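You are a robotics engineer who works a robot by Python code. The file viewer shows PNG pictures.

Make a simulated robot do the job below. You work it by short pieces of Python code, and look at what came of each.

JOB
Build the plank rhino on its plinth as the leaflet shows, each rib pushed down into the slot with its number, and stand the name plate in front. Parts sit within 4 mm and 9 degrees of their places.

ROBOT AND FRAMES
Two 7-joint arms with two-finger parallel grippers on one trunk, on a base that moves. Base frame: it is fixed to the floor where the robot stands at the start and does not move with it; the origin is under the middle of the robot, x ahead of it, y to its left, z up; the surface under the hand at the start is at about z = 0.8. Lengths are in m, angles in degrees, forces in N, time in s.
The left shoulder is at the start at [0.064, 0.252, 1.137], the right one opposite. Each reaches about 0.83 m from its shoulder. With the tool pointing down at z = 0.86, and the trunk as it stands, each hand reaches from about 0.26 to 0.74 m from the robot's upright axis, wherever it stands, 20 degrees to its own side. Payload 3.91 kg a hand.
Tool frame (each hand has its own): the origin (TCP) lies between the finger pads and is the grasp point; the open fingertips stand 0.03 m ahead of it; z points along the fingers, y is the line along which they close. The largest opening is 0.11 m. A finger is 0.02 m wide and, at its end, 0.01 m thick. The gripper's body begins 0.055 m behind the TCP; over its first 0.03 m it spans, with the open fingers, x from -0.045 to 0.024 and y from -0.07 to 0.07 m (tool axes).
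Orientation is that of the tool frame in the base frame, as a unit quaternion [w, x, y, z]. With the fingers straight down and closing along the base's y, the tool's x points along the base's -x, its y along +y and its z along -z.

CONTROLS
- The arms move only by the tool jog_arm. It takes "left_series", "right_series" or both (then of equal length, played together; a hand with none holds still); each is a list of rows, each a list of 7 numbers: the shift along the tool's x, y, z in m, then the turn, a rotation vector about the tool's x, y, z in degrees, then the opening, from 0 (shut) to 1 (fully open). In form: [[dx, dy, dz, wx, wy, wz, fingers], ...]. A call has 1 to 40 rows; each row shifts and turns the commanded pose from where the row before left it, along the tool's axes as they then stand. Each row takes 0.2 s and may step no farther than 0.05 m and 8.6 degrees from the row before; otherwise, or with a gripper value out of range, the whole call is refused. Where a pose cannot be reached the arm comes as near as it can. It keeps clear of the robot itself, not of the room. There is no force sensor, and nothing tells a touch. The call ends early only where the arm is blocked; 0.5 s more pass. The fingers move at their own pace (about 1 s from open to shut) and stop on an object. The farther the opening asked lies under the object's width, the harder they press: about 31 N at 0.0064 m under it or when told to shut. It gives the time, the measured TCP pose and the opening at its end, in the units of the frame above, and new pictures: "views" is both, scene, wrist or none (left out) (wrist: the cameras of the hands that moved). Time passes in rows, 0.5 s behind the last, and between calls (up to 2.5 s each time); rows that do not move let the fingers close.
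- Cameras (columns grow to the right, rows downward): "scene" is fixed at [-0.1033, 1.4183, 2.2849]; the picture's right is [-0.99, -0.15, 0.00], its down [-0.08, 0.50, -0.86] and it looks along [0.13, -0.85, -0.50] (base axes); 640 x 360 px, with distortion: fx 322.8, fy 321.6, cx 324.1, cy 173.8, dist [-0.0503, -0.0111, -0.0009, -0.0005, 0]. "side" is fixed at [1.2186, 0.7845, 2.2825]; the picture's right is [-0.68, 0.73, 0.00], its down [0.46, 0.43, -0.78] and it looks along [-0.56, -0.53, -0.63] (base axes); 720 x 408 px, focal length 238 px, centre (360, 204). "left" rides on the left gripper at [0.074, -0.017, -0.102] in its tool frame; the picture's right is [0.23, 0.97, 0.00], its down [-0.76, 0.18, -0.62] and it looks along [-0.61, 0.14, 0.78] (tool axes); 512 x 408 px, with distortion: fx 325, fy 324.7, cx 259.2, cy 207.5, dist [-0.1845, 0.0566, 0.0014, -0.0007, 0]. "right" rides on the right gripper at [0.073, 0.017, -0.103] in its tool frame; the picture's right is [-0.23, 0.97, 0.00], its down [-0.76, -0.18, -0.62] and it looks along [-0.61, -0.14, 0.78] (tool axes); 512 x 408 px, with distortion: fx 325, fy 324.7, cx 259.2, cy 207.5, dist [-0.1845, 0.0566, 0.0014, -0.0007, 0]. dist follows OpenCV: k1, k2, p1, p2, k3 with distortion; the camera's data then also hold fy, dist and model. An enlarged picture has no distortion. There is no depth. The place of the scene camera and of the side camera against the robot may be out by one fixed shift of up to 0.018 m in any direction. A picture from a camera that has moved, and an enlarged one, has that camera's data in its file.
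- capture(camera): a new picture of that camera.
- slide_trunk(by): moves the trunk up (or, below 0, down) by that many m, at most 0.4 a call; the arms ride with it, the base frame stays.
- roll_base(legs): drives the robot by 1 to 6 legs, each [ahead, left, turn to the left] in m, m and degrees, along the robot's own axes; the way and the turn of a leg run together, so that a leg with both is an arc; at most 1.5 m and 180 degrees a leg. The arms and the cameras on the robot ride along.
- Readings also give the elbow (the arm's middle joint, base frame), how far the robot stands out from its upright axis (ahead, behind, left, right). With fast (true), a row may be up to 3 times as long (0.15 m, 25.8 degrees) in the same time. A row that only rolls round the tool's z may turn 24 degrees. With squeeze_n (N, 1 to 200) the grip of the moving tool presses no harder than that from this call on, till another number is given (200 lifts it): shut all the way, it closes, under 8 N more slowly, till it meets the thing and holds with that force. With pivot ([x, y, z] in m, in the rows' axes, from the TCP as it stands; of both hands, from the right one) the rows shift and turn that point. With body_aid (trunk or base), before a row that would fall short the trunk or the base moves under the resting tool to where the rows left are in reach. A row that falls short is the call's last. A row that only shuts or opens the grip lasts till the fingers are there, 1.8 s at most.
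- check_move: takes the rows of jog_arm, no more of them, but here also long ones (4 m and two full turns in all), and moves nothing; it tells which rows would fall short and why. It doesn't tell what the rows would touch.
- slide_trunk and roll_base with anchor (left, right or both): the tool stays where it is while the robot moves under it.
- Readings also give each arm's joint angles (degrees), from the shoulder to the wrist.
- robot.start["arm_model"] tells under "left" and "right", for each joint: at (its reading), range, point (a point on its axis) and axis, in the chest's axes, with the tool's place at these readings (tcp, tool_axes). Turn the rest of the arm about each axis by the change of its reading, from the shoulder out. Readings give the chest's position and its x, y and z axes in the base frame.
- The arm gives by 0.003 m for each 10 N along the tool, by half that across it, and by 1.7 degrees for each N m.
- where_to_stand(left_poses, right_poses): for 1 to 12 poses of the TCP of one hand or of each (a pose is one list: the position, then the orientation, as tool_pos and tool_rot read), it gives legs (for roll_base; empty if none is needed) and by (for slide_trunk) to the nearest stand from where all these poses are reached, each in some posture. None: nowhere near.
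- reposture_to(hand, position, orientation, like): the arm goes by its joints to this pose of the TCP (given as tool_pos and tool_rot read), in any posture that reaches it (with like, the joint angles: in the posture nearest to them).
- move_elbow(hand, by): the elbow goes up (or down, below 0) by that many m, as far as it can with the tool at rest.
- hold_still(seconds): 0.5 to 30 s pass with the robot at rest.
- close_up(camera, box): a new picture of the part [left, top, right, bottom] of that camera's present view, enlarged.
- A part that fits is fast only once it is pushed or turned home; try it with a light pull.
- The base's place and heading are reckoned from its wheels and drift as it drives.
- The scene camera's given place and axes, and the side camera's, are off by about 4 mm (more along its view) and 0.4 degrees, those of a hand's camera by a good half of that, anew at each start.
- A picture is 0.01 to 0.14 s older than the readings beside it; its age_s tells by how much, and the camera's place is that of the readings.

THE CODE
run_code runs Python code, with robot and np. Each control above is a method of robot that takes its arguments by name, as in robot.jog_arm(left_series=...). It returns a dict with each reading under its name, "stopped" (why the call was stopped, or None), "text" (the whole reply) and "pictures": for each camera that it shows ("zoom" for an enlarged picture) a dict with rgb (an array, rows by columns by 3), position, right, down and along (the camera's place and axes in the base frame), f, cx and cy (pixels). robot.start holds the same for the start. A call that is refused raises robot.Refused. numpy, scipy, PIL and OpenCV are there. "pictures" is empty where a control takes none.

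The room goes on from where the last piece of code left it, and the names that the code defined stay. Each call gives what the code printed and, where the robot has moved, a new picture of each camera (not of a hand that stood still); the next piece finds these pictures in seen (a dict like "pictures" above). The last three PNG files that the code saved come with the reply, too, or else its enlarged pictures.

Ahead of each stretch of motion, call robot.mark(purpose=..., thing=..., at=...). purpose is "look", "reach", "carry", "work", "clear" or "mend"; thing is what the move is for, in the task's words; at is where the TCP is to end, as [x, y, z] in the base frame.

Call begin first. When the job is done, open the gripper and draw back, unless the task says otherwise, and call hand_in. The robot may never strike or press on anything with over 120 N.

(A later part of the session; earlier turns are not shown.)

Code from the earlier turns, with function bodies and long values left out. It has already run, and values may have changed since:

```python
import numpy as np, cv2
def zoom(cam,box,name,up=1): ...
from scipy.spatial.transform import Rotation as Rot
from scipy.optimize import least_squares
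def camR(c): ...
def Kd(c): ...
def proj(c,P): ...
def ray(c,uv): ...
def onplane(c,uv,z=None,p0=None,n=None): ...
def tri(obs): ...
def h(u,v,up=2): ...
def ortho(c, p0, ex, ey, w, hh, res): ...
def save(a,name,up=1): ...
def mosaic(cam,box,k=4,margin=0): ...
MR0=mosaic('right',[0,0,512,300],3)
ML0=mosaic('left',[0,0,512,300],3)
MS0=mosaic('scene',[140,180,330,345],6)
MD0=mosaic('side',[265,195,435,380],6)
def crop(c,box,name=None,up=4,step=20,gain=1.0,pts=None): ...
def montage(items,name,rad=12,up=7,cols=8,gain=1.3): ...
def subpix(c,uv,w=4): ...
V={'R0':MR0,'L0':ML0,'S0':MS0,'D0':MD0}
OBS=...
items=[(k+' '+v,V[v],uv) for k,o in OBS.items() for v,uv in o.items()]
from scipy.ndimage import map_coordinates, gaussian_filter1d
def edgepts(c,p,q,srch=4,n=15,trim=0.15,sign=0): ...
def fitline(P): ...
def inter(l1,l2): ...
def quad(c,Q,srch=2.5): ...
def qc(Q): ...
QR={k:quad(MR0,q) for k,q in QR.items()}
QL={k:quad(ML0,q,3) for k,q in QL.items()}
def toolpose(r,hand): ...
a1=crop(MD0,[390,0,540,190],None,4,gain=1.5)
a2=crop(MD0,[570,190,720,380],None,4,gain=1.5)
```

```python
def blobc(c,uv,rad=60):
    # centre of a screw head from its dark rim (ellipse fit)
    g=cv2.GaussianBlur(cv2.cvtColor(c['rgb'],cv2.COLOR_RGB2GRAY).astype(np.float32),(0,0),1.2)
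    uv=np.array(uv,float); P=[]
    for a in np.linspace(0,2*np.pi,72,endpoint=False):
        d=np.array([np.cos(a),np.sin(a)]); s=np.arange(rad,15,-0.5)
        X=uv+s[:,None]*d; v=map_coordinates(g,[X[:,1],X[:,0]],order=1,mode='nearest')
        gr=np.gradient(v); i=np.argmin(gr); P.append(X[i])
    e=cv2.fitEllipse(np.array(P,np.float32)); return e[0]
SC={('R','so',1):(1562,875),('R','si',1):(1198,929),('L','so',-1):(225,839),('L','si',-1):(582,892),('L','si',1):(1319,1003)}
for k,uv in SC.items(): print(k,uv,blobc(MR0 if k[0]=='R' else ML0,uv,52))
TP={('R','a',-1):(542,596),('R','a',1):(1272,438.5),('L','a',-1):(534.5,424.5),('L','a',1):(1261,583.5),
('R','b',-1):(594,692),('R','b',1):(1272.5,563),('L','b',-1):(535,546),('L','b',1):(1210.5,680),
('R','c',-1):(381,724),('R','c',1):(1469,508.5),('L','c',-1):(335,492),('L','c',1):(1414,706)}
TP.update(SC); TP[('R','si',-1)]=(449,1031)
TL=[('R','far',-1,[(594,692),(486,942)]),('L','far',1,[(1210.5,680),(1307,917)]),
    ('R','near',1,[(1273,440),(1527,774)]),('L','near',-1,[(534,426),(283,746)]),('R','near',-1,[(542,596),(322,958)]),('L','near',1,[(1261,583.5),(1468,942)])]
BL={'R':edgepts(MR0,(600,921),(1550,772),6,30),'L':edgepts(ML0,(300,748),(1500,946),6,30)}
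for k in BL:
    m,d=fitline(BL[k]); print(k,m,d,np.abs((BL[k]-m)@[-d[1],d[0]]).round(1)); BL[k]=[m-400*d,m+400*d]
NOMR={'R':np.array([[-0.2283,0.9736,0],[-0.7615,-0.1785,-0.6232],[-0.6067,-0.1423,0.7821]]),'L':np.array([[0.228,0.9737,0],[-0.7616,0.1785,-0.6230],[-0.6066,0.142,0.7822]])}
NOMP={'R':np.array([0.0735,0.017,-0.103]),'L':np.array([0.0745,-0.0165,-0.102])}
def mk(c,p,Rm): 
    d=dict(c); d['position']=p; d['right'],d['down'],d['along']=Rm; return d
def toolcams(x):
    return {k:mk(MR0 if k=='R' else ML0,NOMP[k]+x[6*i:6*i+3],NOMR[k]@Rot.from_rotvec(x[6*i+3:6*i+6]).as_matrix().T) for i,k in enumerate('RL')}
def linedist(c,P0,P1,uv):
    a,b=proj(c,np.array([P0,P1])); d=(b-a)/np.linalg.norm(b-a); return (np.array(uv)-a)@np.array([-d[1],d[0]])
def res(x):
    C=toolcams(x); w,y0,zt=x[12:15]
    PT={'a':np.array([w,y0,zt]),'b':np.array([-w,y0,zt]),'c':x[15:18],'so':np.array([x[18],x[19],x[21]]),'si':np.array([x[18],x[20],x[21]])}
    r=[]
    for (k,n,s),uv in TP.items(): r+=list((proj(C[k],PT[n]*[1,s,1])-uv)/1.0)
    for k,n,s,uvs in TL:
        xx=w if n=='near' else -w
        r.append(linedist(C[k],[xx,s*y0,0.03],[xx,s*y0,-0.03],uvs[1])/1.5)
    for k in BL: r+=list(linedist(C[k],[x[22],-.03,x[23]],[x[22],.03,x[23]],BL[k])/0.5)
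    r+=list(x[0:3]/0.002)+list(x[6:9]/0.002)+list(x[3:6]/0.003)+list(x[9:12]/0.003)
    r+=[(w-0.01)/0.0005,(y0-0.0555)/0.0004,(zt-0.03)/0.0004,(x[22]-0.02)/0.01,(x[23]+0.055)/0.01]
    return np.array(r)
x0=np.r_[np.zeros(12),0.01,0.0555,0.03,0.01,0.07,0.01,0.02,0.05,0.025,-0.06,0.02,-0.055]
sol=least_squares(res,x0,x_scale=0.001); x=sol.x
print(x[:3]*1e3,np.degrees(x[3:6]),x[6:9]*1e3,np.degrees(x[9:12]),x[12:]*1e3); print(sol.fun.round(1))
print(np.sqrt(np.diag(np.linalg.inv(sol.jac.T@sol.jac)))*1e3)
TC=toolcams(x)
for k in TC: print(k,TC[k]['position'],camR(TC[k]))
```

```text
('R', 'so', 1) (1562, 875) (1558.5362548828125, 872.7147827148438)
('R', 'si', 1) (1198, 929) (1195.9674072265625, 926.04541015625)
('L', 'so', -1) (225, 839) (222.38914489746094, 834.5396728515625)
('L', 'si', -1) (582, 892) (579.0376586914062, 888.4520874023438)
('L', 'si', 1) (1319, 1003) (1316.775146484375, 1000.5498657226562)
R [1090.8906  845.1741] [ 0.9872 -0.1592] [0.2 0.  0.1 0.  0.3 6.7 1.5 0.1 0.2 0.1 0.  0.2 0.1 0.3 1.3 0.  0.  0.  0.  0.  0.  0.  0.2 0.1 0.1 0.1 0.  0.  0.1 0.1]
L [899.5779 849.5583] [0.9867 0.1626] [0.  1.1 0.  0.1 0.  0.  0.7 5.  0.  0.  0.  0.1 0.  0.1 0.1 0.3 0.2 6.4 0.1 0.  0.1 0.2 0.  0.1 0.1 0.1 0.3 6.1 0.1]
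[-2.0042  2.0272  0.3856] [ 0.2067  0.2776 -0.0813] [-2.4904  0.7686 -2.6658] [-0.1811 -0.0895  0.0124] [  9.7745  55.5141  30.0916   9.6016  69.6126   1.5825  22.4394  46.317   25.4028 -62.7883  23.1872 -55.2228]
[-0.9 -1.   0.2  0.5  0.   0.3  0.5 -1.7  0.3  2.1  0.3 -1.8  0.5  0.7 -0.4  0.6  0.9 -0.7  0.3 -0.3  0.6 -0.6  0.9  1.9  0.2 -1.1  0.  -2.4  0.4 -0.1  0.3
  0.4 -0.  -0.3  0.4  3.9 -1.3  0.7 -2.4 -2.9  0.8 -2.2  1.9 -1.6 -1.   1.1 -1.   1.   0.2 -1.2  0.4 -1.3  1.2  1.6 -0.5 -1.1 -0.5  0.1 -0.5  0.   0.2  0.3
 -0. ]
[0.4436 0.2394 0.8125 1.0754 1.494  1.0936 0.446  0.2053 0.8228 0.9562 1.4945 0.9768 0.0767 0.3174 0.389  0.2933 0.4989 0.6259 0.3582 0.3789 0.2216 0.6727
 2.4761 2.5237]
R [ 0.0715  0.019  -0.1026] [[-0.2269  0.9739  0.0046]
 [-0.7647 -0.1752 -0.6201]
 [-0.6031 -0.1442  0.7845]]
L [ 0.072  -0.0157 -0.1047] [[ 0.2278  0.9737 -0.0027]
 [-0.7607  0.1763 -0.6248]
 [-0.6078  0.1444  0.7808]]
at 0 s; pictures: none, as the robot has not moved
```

```python
def truecam(c,k):
    # reported hand-camera pose -> tool pose -> calibrated camera
    U,S,Vt=np.linalg.svd(NOMR[k]); N=U@Vt
    Rt=camR(c).T@N; pt=c['position']-Rt@NOMP[k]
    d=mk(c,pt+Rt@TC[k]['position'],camR(TC[k])@Rt.T); d['tool']=(pt,Rt); return d
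def adj(c,x): return mk(c,c['position']+x[:3],camR(c)@Rot.from_rotvec(x[3:6]).as_matrix().T)
V={'R0':truecam(MR0,'R'),'L0':truecam(ML0,'L'),'S0':MS0,'D0':MD0}
print(V['R0']['tool'],V['L0']['tool'])
QD={'hn':quad(MD0,[(501.5,332.5),(504.5,337),(488,345),(485,340.3)],1.5),'hf':quad(MD0,[(451.5,355.5),(454.5,360),(437.5,368),(434.5,363.5)],1.5),
'fn':quad(MD0,[(576,435.3),(579.5,440),(562,449),(558.3,444)],1.5),'ff':quad(MD0,[(523.5,462),(527,467),(509,476),(505.5,471)],1.5)}
QS={'hn':quad(MS0,[(906.3,385.5),(903,390.3),(884,383.3),(887,379)],1.5),'hf':quad(MS0,[(849,367),(845.5,371.3),(826.7,364.5),(830.5,360)],1.5)}
OBS={
'plA':{'R0':(1025.3,179),'D0':(491,292),'S0':(954.5,352)},
'plB':{'R0':(988.5,561),'D0':(396,334.5),'S0':(846.5,318)},
'plC':{'L0':(828.5,529),'D0':(541,558.5),'S0':(643,547)},
'plD':{'L0':(987.7,235.5),'D0':(645.8,501.3),'S0':(763.3,593.3)},
'lfTR':{'S0':(525.8,77),'D0':(55.7,354.3)},
'lfTL':{'S0':(206.5,287),'D0':(147.5,704.7)},
'lfBL':{'S0':(370,536),'D0':(344,765)},
'lfBase':{'S0':(242.8,469.7),'D0':(154.7,855.3)},
'rkNL':{'S0':(386.7,975),'D0':(837.3,891.7)},
'flw':{'S0':(74.5,855.5),'D0':(918,897),'L0':(1719,712.5)},
}
for k in('hn','hf','fn','ff'):
    OBS[k]={n:tuple(qc(Q[k])) for n,Q in(('R0',QR),('L0',QL),('D0',QD),('S0',QS)) if k in Q}
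def BA(V,OBS,pri,extra=None,sig={}):
    vn=list(pri); pn=list(OBS)
    P0=np.array([tri([(V[v],uv) for v,uv in OBS[p].items()])[0] for p in pn])
    def un(x):
        C=dict(V); C.update({v:adj(V[v],x[6*i:6*i+6]) for i,v in enumerate(vn)})
        return C,dict(zip(pn,x[6*len(vn):].reshape(-1,3)))
    def f(x):
        C,P=un(x); r=[]
        for p in pn:
            for v,uv in OBS[p].items(): r+=list((proj(C[v],P[p])-uv)/sig.get(p,0.6))
        for i,v in enumerate(vn): r+=list(x[6*i:6*i+3]/pri[v][0])+list(x[6*i+3:6*i+6]/np.radians(pri[v][1]))
        if extra: r+=list(extra(C,P))
        return np.array(r)
    s=least_squares(f,np.r_[np.zeros(6*len(vn)),P0.ravel()],x_scale=0.001,loss='soft_l1',f_scale=2)
    C,P=un(s.x)
    for i,v in enumerate(vn): print(v,(s.x[6*i:6*i+3]*1e3).round(2),np.degrees(s.x[6*i+3:6*i+6]).round(3))
    for p in pn: print(p,P[p],{v:round(float(np.linalg.norm(proj(C[v],P[p])-uv)),1) for v,uv in OBS[p].items()})
    return C,P
def ex(C,P):
    z=np.array([P[k][2] for k in('plA','plB','plC','plD','hn','hf','fn','ff')]); return (z-z.mean())/0.0002
C0,P0=BA(V,OBS,{'R0':(0.001,0.12),'L0':(0.001,0.12),'S0':(0.012,0.4),'D0':(0.012,0.4)},ex,{k:0.3 for k in('hn','hf','fn','ff')})
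for a,b in(('hn','hf'),('fn','ff'),('hn','fn'),('hf','ff'),('plA','plB'),('plD','plC'),('plA','plD'),('plB','plC')):
    d=P0[b]-P0[a]; print(a,b,np.linalg.norm(d),np.degrees(np.arctan2(d[1],d[0])))
```

```text
(array([ 0.3827, -0.2001,  1.0954]), array([[-1.,  0., -0.],
       [ 0.,  1., -0.],
       [ 0., -0., -1.]])) (array([0.4693, 0.1673, 1.1401]), array([[-1.    ,  0.    , -0.    ],
       [ 0.    ,  1.    , -0.0008],
       [ 0.    , -0.0008, -1.    ]]))
R0 [-0.24  0.13 -0.45] [ 0.202  0.002 -0.112]
L0 [ 0.27 -0.31  0.76] [ 0.203 -0.022  0.021]
S0 [-16.42  14.68 -44.6 ] [-1.138 -0.536  0.855]
D0 [ 11.54  14.23 -28.37] [-0.428  0.451  0.314]
plA [ 0.373  -0.1579  0.831 ] {'R0': 0.4, 'D0': 0.6, 'S0': 1.6}
plB [ 0.5086 -0.1952  0.831 ] {'R0': 0.1, 'D0': 0.8, 'S0': 0.9}
plC [0.6085 0.1631 0.8309] {'L0': 1.3, 'D0': 0.8, 'S0': 6.6}
plD [0.4727 0.2009 0.8309] {'L0': 0.5, 'D0': 1.0, 'S0': 6.6}
lfTR [ 0.8912 -0.2734  1.0643] {'S0': 0.9, 'D0': 0.9}
lfTL [1.0377 0.1175 1.0558] {'S0': 0.6, 'D0': 0.5}
lfBL [0.895  0.1671 0.7976] {'S0': 0.4, 'D0': 0.4}
lfBase [1.0749 0.1018 0.7973] {'S0': 0.4, 'D0': 0.4}
rkNL [0.6466 0.594  0.7888] {'S0': 0.4, 'D0': 0.5}
flw [0.6152 0.6559 0.8288] {'S0': 343.5, 'D0': 0.7, 'L0': 10.9}
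hn [ 0.4251 -0.098   0.8309] {'R0': 0.1, 'D0': 0.7, 'S0': 0.3}
hf [ 0.4947 -0.1174  0.8309] {'R0': 0.5, 'L0': 0.4, 'D0': 0.2, 'S0': 0.1}
fn [0.4749 0.0801 0.8309] {'R0': 0.0, 'L0': 0.1, 'D0': 0.3}
ff [0.5447 0.0607 0.8309] {'R0': 0.3, 'L0': 0.4, 'D0': 0.5}
hn hf 0.0721855383240868 -15.580166795393747
fn ff 0.07245487243933897 -15.564340580106391
hn fn 0.18499219833533492 74.39389428813003
hf ff 0.18501253864503947 74.31048504673967
plA plB 0.14066727064949164 -15.40123279493177
plD plC 0.14095516955196086 -15.590710431117918
plA plD 0.3724404259084484 74.45729185387779
plB plC 0.37197509878850027 74.41288912068767
at 0 s; pictures: none, as the robot has not moved
```

```python
OBS['flw'].pop('S0')
C0,P0=BA(V,OBS,{'R0':(0.001,0.12),'L0':(0.001,0.12),'S0':(0.012,0.4),'D0':(0.012,0.4)},ex,{k:0.3 for k in('hn','hf','fn','ff')})
for a,b in(('hn','hf'),('fn','ff'),('hn','fn'),('hf','ff'),('plA','plB'),('plD','plC'),('plA','plD'),('plB','plC')):
    d=P0[b]-P0[a]; print(a,b,np.linalg.norm(d),np.degrees(np.arctan2(d[1],d[0])))
# check: fingertips in the fixed cameras
pts=[]
for k,w in(('R0',0.0555),('L0',0.0555)):
    p,R=V[k]['tool']; pts+=[p+R@np.array([x,s*y,0.03]) for x in(-.01,.01) for s in(-1,1) for y in(w,w+0.01)]
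a1=crop(MD0,[390,60,540,200],None,4,gain=1.5,pts=proj(C0['D0'],pts)); a2=crop(MD0,[570,240,720,380],None,4,gain=1.5,pts=proj(C0['D0'],pts))
a3=crop(MS0,[880,80,980,220],None,4,gain=1.5,pts=proj(C0['S0'],pts))
save(np.hstack([a1,a2,a3]),'a.png')
```

```text
R0 [-0.28  0.04  0.12] [ 0.136 -0.005 -0.083]
L0 [ 0.19 -0.04 -0.08] [-0.021  0.006  0.119]
S0 [ 5.81  0.78 -1.02] [ 0.038 -0.273  0.139]
D0 [ 7.59  0.44 -4.34] [ 0.154 -0.018  0.056]
plA [ 0.3728 -0.1583  0.8319] {'R0': 0.1, 'D0': 0.3, 'S0': 0.4}
plB [ 0.5082 -0.1956  0.832 ] {'R0': 0.3, 'D0': 0.5, 'S0': 0.4}
plC [0.6079 0.1619 0.8319] {'L0': 0.1, 'D0': 0.2, 'S0': 0.2}
plD [0.4722 0.1995 0.8319] {'L0': 0.1, 'D0': 0.1, 'S0': 0.4}
lfTR [ 0.8899 -0.2813  1.0649] {'S0': 0.2, 'D0': 0.2}
lfTL [1.0395 0.113  1.0655] {'S0': 0.0, 'D0': 0.0}
lfBL [0.8985 0.1664 0.8053] {'S0': 0.2, 'D0': 0.2}
lfBase [1.0786 0.0982 0.8022] {'S0': 0.2, 'D0': 0.1}
rkNL [0.6542 0.598  0.807 ] {'S0': 0.3, 'D0': 0.3}
flw [0.611  0.6575 0.8192] {'D0': 0.0, 'L0': 0.0}
hn [ 0.4249 -0.0986  0.8319] {'R0': 0.1, 'D0': 0.4, 'S0': 0.1}
hf [ 0.4945 -0.118   0.8319] {'R0': 0.1, 'L0': 0.1, 'D0': 0.1, 'S0': 0.0}
fn [0.4744 0.0792 0.8319] {'R0': 0.1, 'L0': 0.1, 'D0': 0.1}
ff [0.5441 0.0599 0.8319] {'R0': 0.2, 'L0': 0.2, 'D0': 0.1}
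hn hf 0.07223076652813831 -15.571409518616965
fn ff 0.07230692637575856 -15.51369429251764
hn fn 0.18455240725138983 74.44318464434222
hf ff 0.1846252398048771 74.41955171225943
plA plB 0.14043691191878332 -15.407531808179504
plD plC 0.1407728922764984 -15.507116616370745
plA plD 0.3714142912167853 74.47918040527779
plB plC 0.3711704371658534 74.42727360955033
at 0 s; pictures: a.png
```

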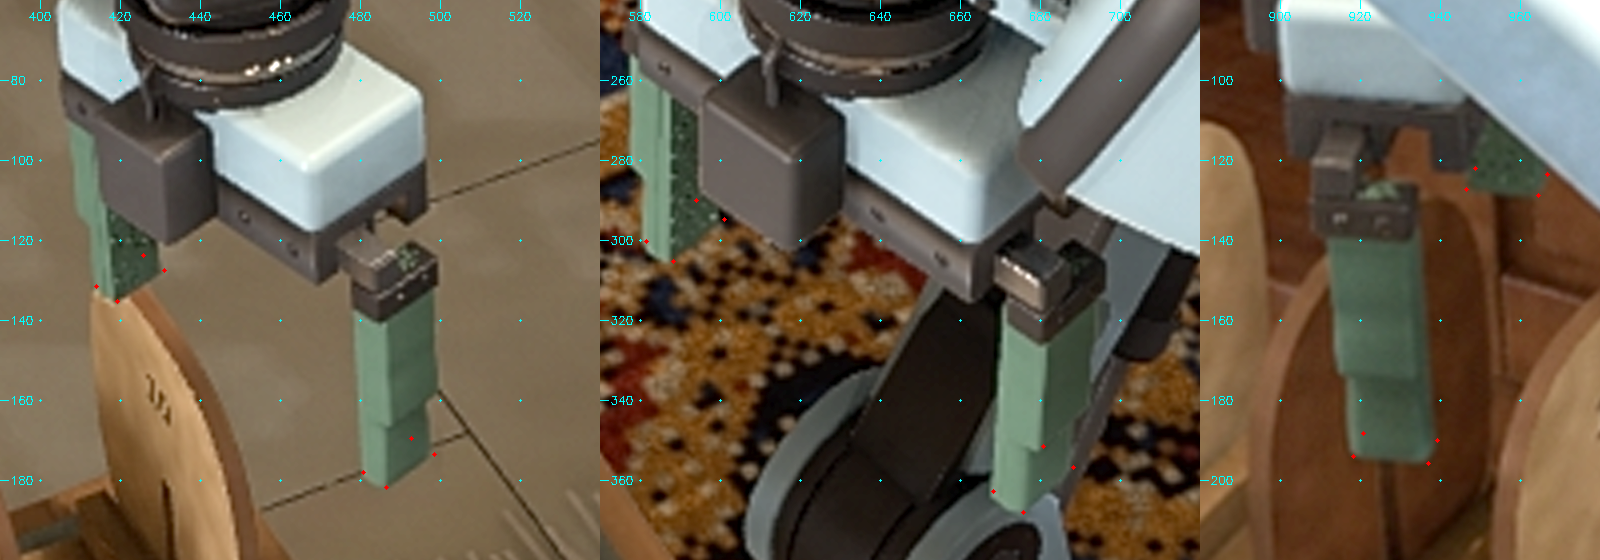

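```python
CS,CD,CR0,CL0=C0['S0'],C0['D0'],C0['R0'],C0['L0']
crop(CD,[360,650,860,1090],'a.png',3,gain=1.3)
crop(CS,[60,500,620,1000],'b.png',3,gain=1.3)
crop(CD,[160,120,530,420],'c.png',4,gain=1.8)
```

```text
at 0 s; pictures: a.png, b.png, c.png
```

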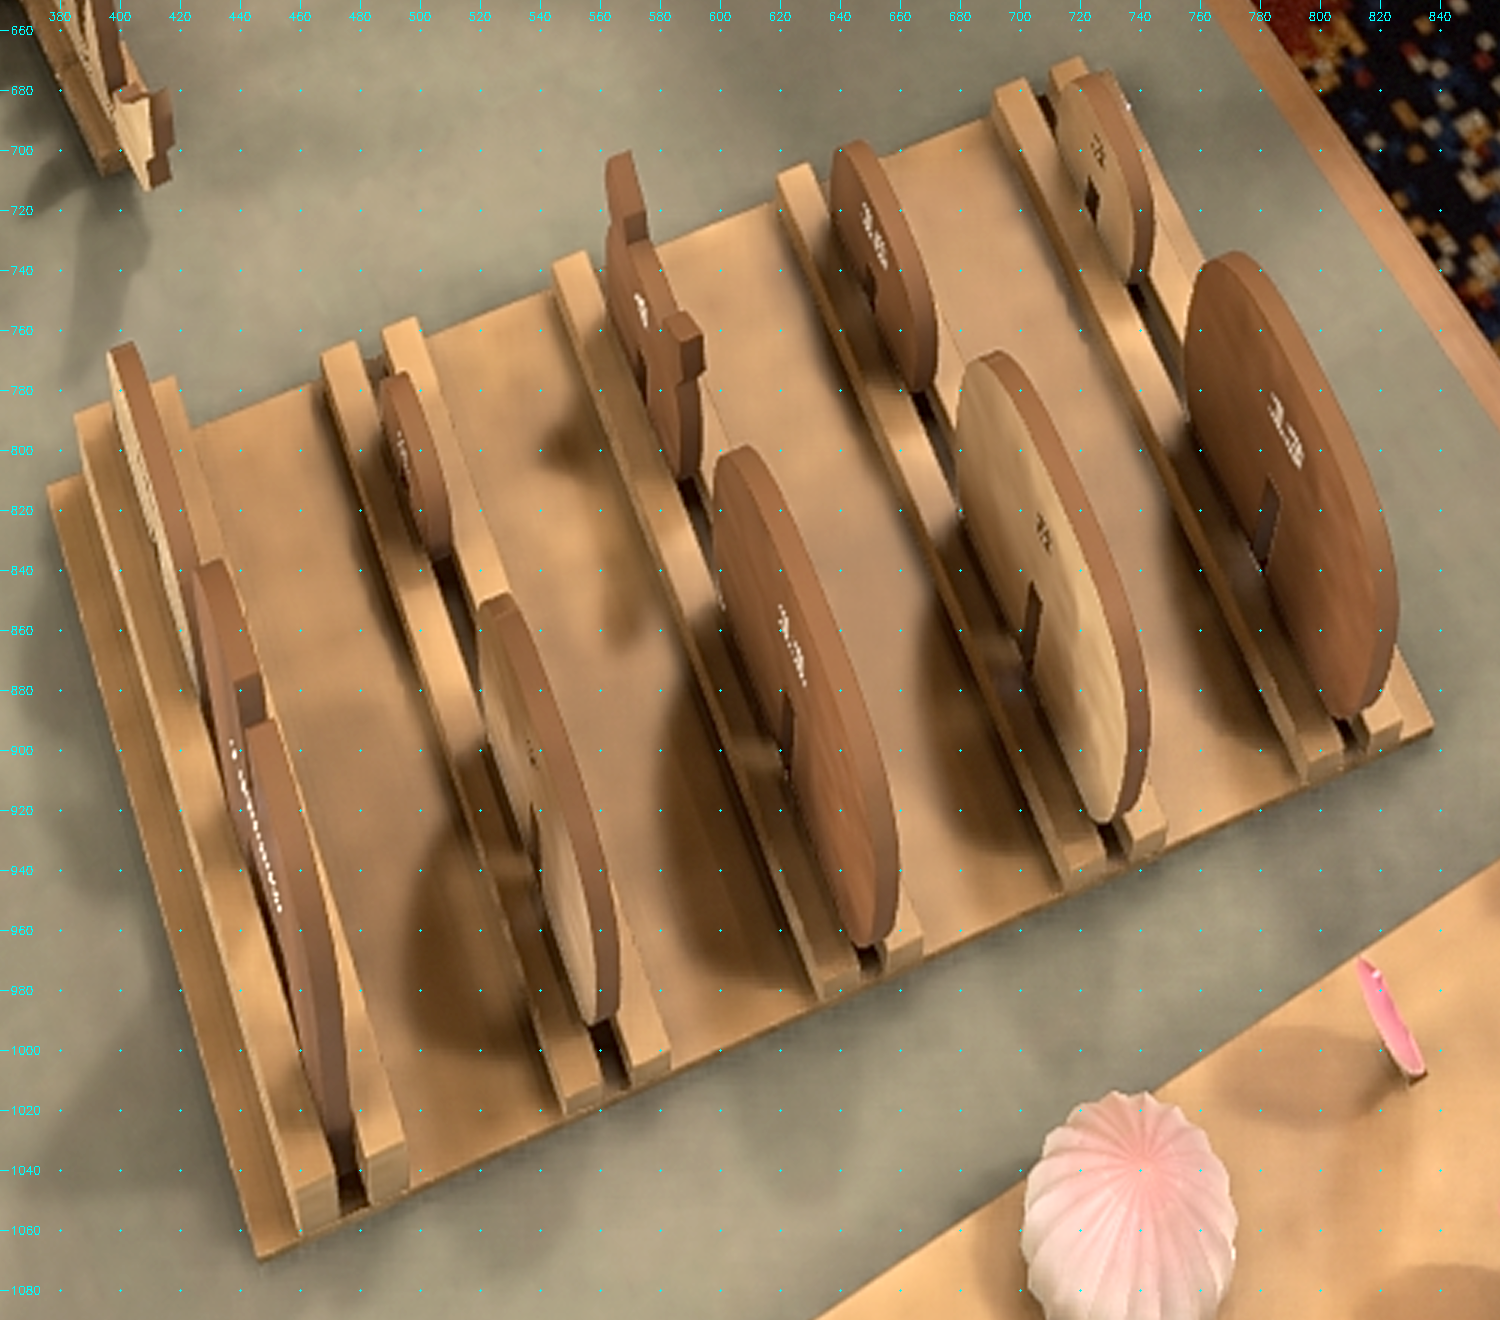

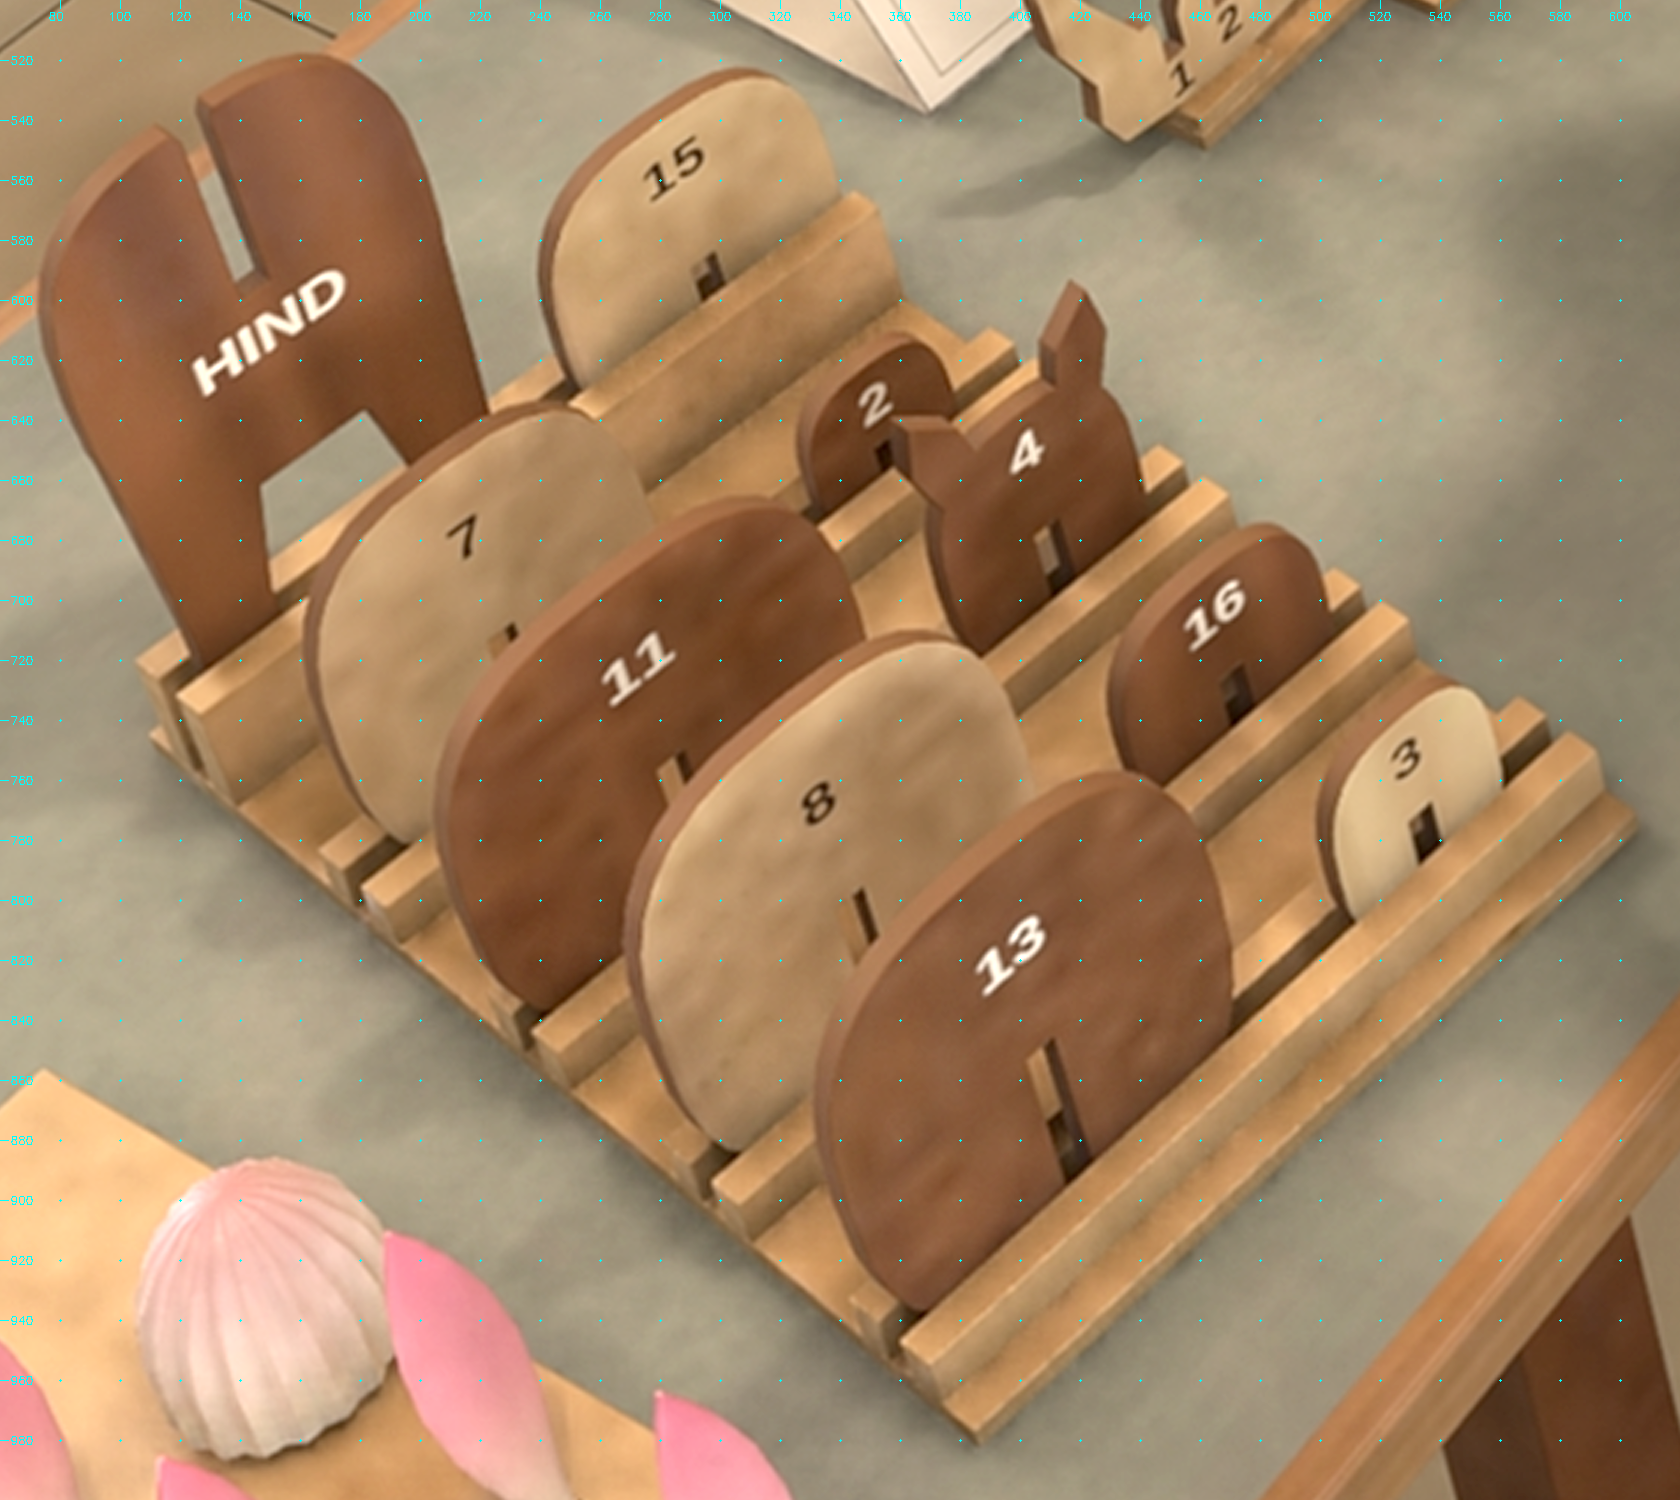

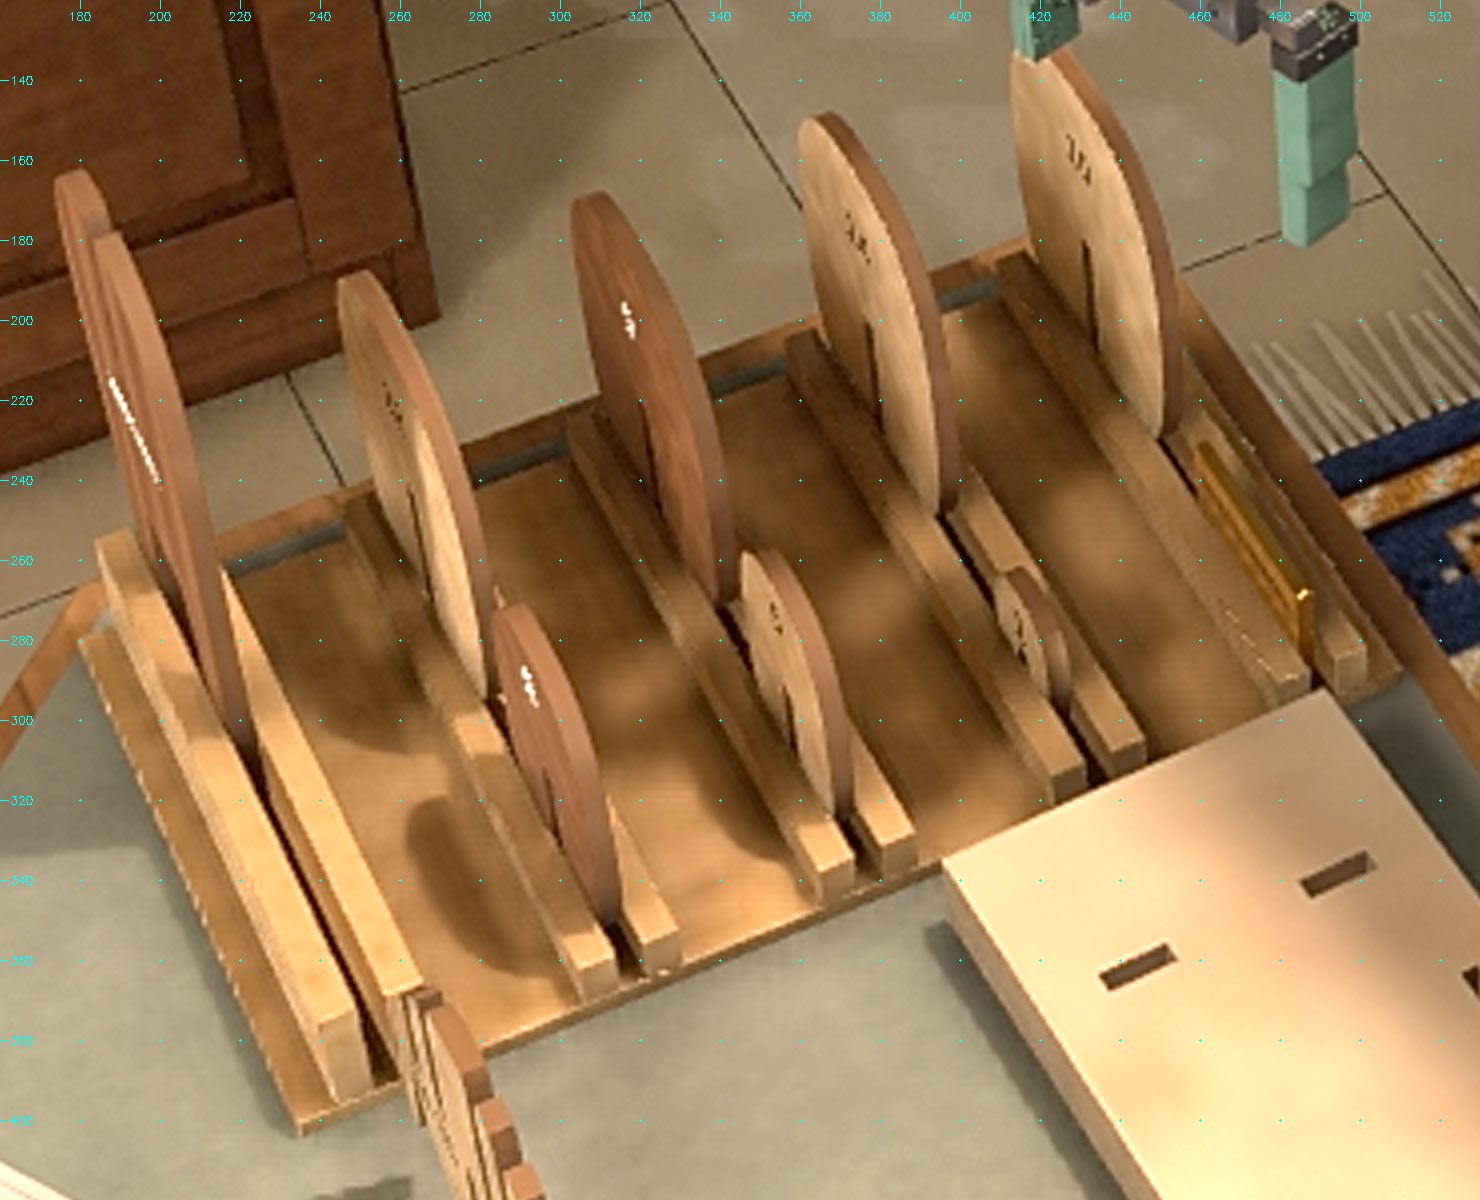

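```python
# key: (row, rail n/f, edge n/f, end r/l)
def pk(s): 
    out={}
    for t in s.split(';'):
        t=t.split()
        if t: out[t[0]]=(float(t[1]),float(t[2]))
    return out
LD=pk("""0nnr 720 668.5;0nfr 709.5 673;0nnl 827.5 889;0nfl 815 895;0fnr 701.5 676;0ffr 690.5 680.5;0fnl 807 898;0ffl 794.5 903;
1fnr 629.5 704.5;1ffr 618.5 709;1nnl 748.5 926;1nfl 736 931;1fnl 728 934;1ffl 715 940;2fnr 555 734;2ffr 543.5 738;2nnl 667 961;2nfl 655 966;2fnl 646 970;2ffl 633 975.5;
3nnr 498.5 756;3nfr 487 760.5;3fnr 478 764;3ffr 466.5 768.5;3nnl 582.5 1000;3nfl 569.5 1005.5;3fnl 560 1009.5;3ffl 547 1015;4nnr 418 775.5;4ffr 384.5 788.5;4nnl 495 1029;4nfl 482 1034.5;4fnl 472 1039;4ffl 458 1044.5""")
LS=pk("""0nnl 369 954;0nfl 360.5 947;0nnr 592.5 750;0nfr 584 743.5;0fnr 576 738;0ffr 567 732.5;1nnl 305 901.5;1nfl 296.5 894.5;1nnr 530.5 707;1nfr 521.5 701;1fnr 514 695.5;1ffr 505 690;
2nnl 245 849;2nfl 237 842;2nnr 469.5 665;2nfr 461 659.5;2fnr 454.5 654.5;2ffr 446 649;3nnl 187.5 800;3nfl 180 793.5;3fnl 174 788;3ffl 166 782;3fnr 397.5 615;3ffr 389.5 609.5;
4nnl 126 738;4nfl 119 731.5;4fnl 112.5 726.5;4ffl 105 720;4nnr 352.5 569;4nfr 345 563.5""")
RD=pk("""0nnl 501 281.5;0nfl 493.5 284;0fnl 487.5 288;0ffl 479 291;1nnl 446.5 304.5;1nfl 438 308;1fnl 431.5 310.5;1ffl 423 313.5;2nnl 389 328;2nfl 380 331.5;2fnl 373.5 334;2ffl 364.5 338;
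3nnl 330 352;3nfl 320.5 356;3fnl 313.5 358.5;3ffl 305 362;4nnl 265 366.5;4nfl 256 369.5;4fnl 249 372.5;4ffl 239.5 376;4fnr 192 253;4ffr 183.5 256""")
RR=pk("0nnl 985 88;0nfl 982 131;0fnl 977 159;0ffl 974 204;1nnl 957 350;1nfl 955 383;1fnl 951 408;1ffl 949 438;1nnr 326 298;1nfr 335 333")
def rackpt(x,key):
    ox,oy,th,pitch,g,rw,z0,z1,Ln=x
    A=np.array([np.cos(th),np.sin(th),0]); B=np.array([np.sin(th),-np.cos(th),0])
    row=int(key[0]); off={'nn':-g/2-rw,'nf':-g/2,'fn':g/2,'ff':g/2+rw}[key[1:3]]
    return np.array([ox,oy,z1 if row==4 else z0])+B*(row*pitch+off)+A*(Ln if key[3]=='l' else 0)
def fitrack(obs,x0):
    f=lambda x:np.concatenate([(proj(c,rackpt(x,k))-uv)/s for c,o,s in obs for k,uv in o.items()])
    s=least_squares(f,x0,x_scale=0.001,loss='soft_l1'); print(s.x,np.degrees(s.x[2]),np.abs(s.fun).max(),s.fun.std()); return s.x
RKL=fitrack([(CD,LD,1),(CS,LS,1)],[0.55,0.35,1.2,0.08,0.009,0.012,0.825,0.84,0.25])
RKR=fitrack([(CD,RD,1),(CR0,RR,2)],[0.3,-0.4,1.2,0.08,0.009,0.012,0.825,0.84,0.25])
keys=[f'{r}{a}{e}' for r in range(5) for a in('nn','nf','fn','ff') for e in 'rl']
crop(CR0,[200,0,1050,950],'a.png',1,step=100,gain=1.5,pts=proj(CR0,[rackpt(RKR,k) for k in keys]))
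crop(CS,[760,20,1080,400],'b.png',3,gain=1.5,pts=proj(CS,[rackpt(RKR,k) for k in keys]))
crop(CL0,[900,480,1700,950],'c.png',2,step=100,gain=1.5,pts=proj(CL0,[rackpt(RKL,k) for k in keys]))
```

```text
[0.583  0.3787 1.1272 0.0823 0.0091 0.0122 0.825  0.8488 0.2294] 64.58098717833631 2.2936590599092597 0.8812225697396107
[ 0.2914 -0.3902  1.261   0.0825  0.0092  0.0122  0.8235  0.8463  0.2299] 72.25139994999539 1.9527627598227468 0.40277524989418706
at 0 s; pictures: a.png, b.png, c.png
```

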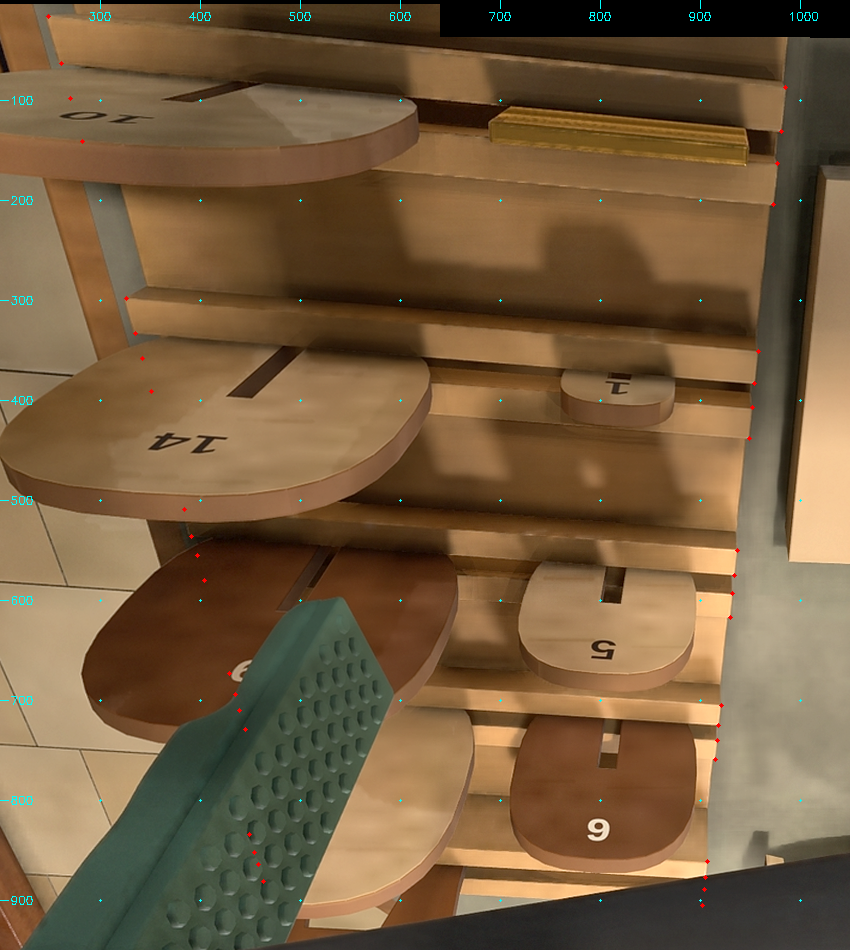

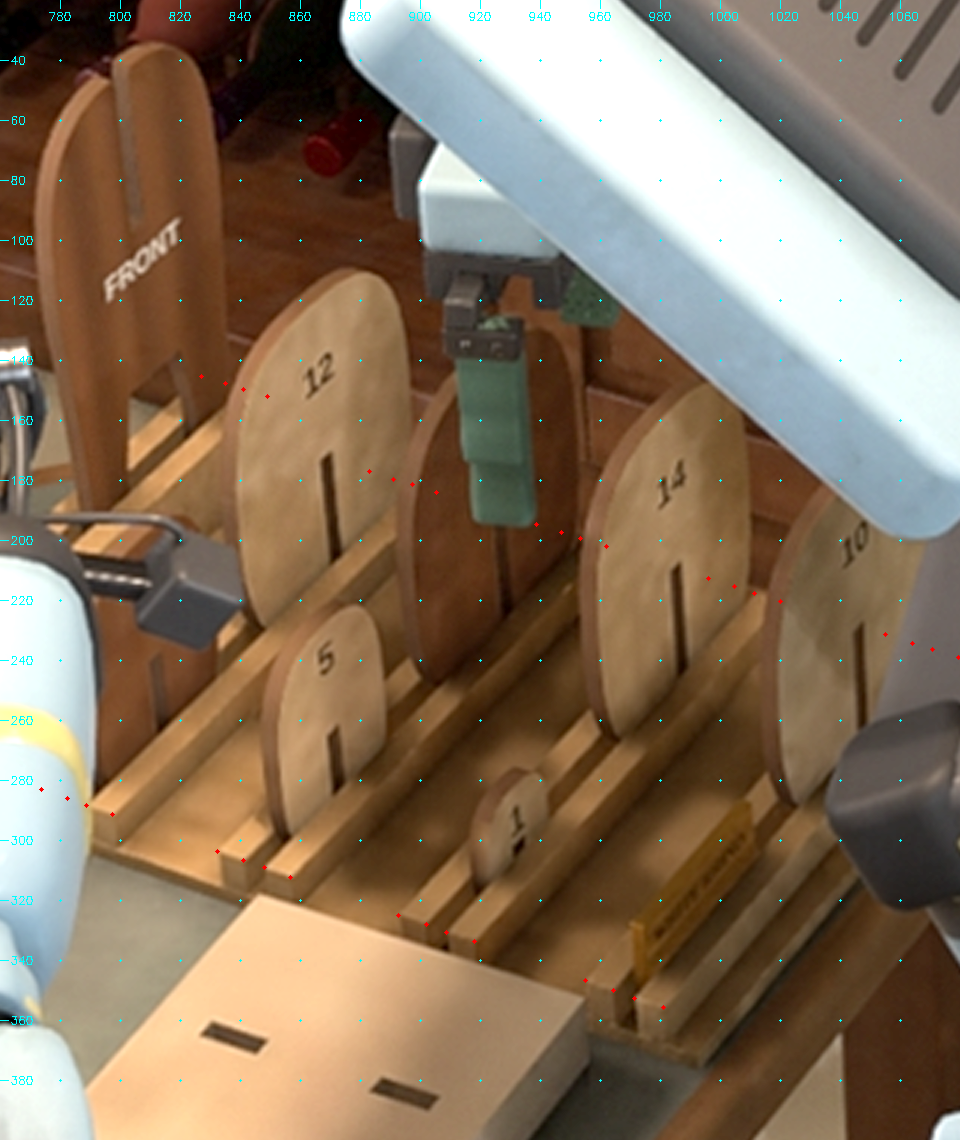

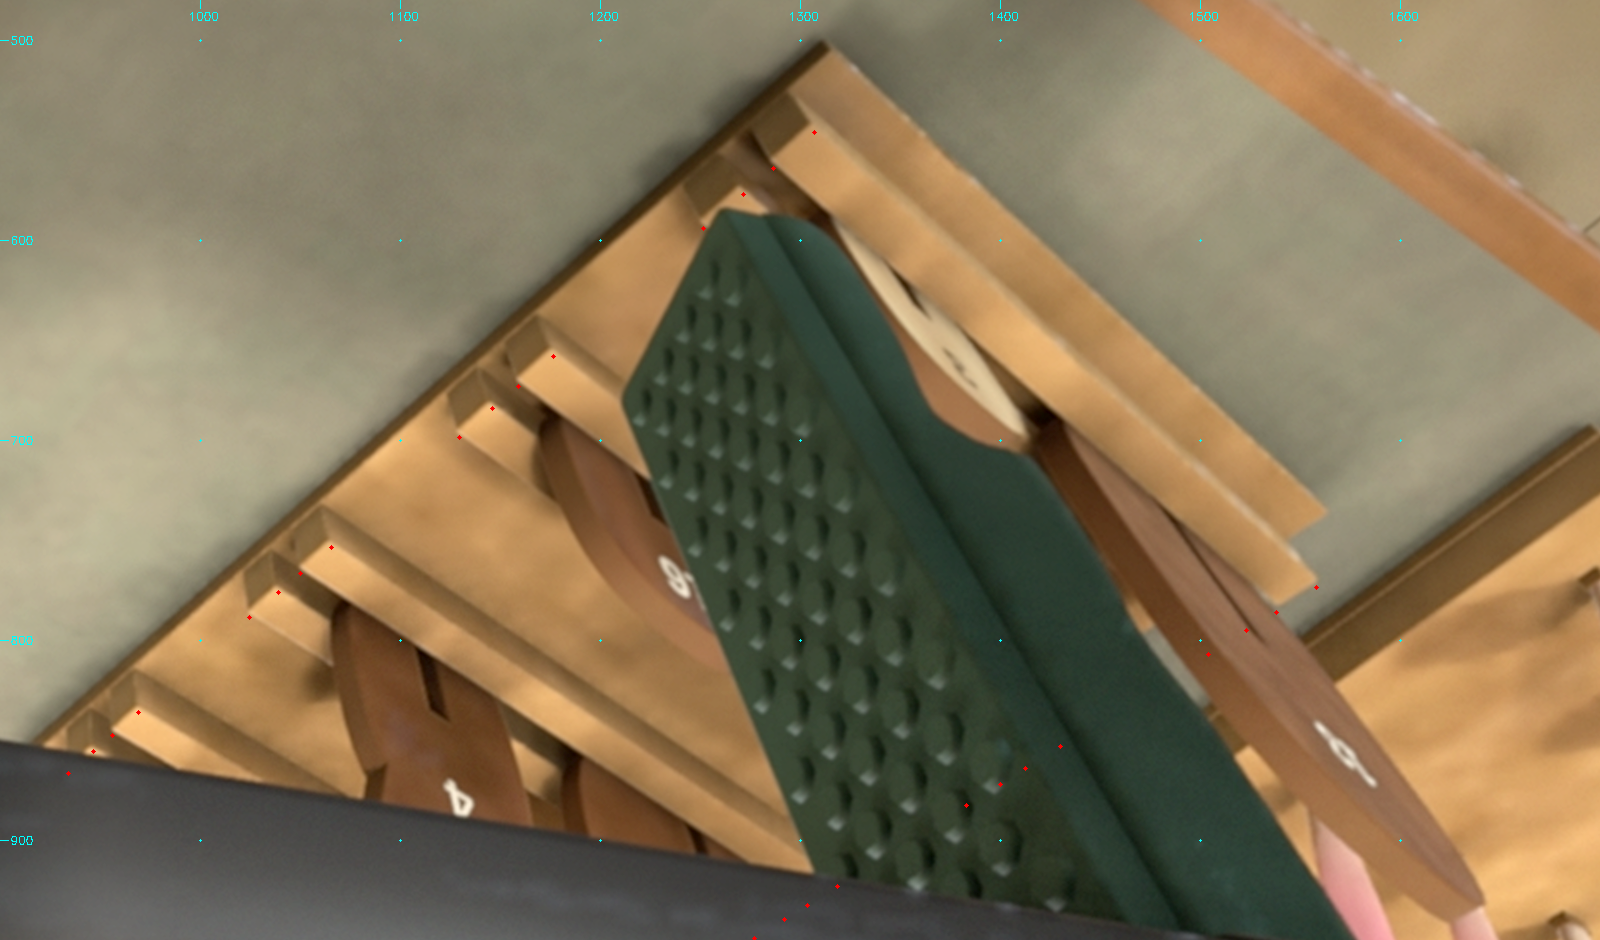

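```python
LL=pk("0nnr 1304.5 541.5;0nfr 1285.5 560;0fnr 1271 573;1nnr 1176 653.5;1nfr 1158.5 669;1fnr 1145.5 680;1ffr 1129 694;2nnr 1065.5 749.5;2nfr 1050 763;2fnr 1038.5 772.5;2ffr 1024 785;3nnr 969 833;0nnl 1558.5 770;0nfl 1539 781.5")
montage([(k,CL0,uv) for k,uv in LL.items()],'a.png',rad=14,up=6,cols=7)
crop(CS,[380,230,690,570],'b.png',4,gain=1.2)
crop(CD,[230,350,450,730],'c.png',4,gain=1.5)
```

```text
at 0 s; pictures: a.png, b.png, c.png
```

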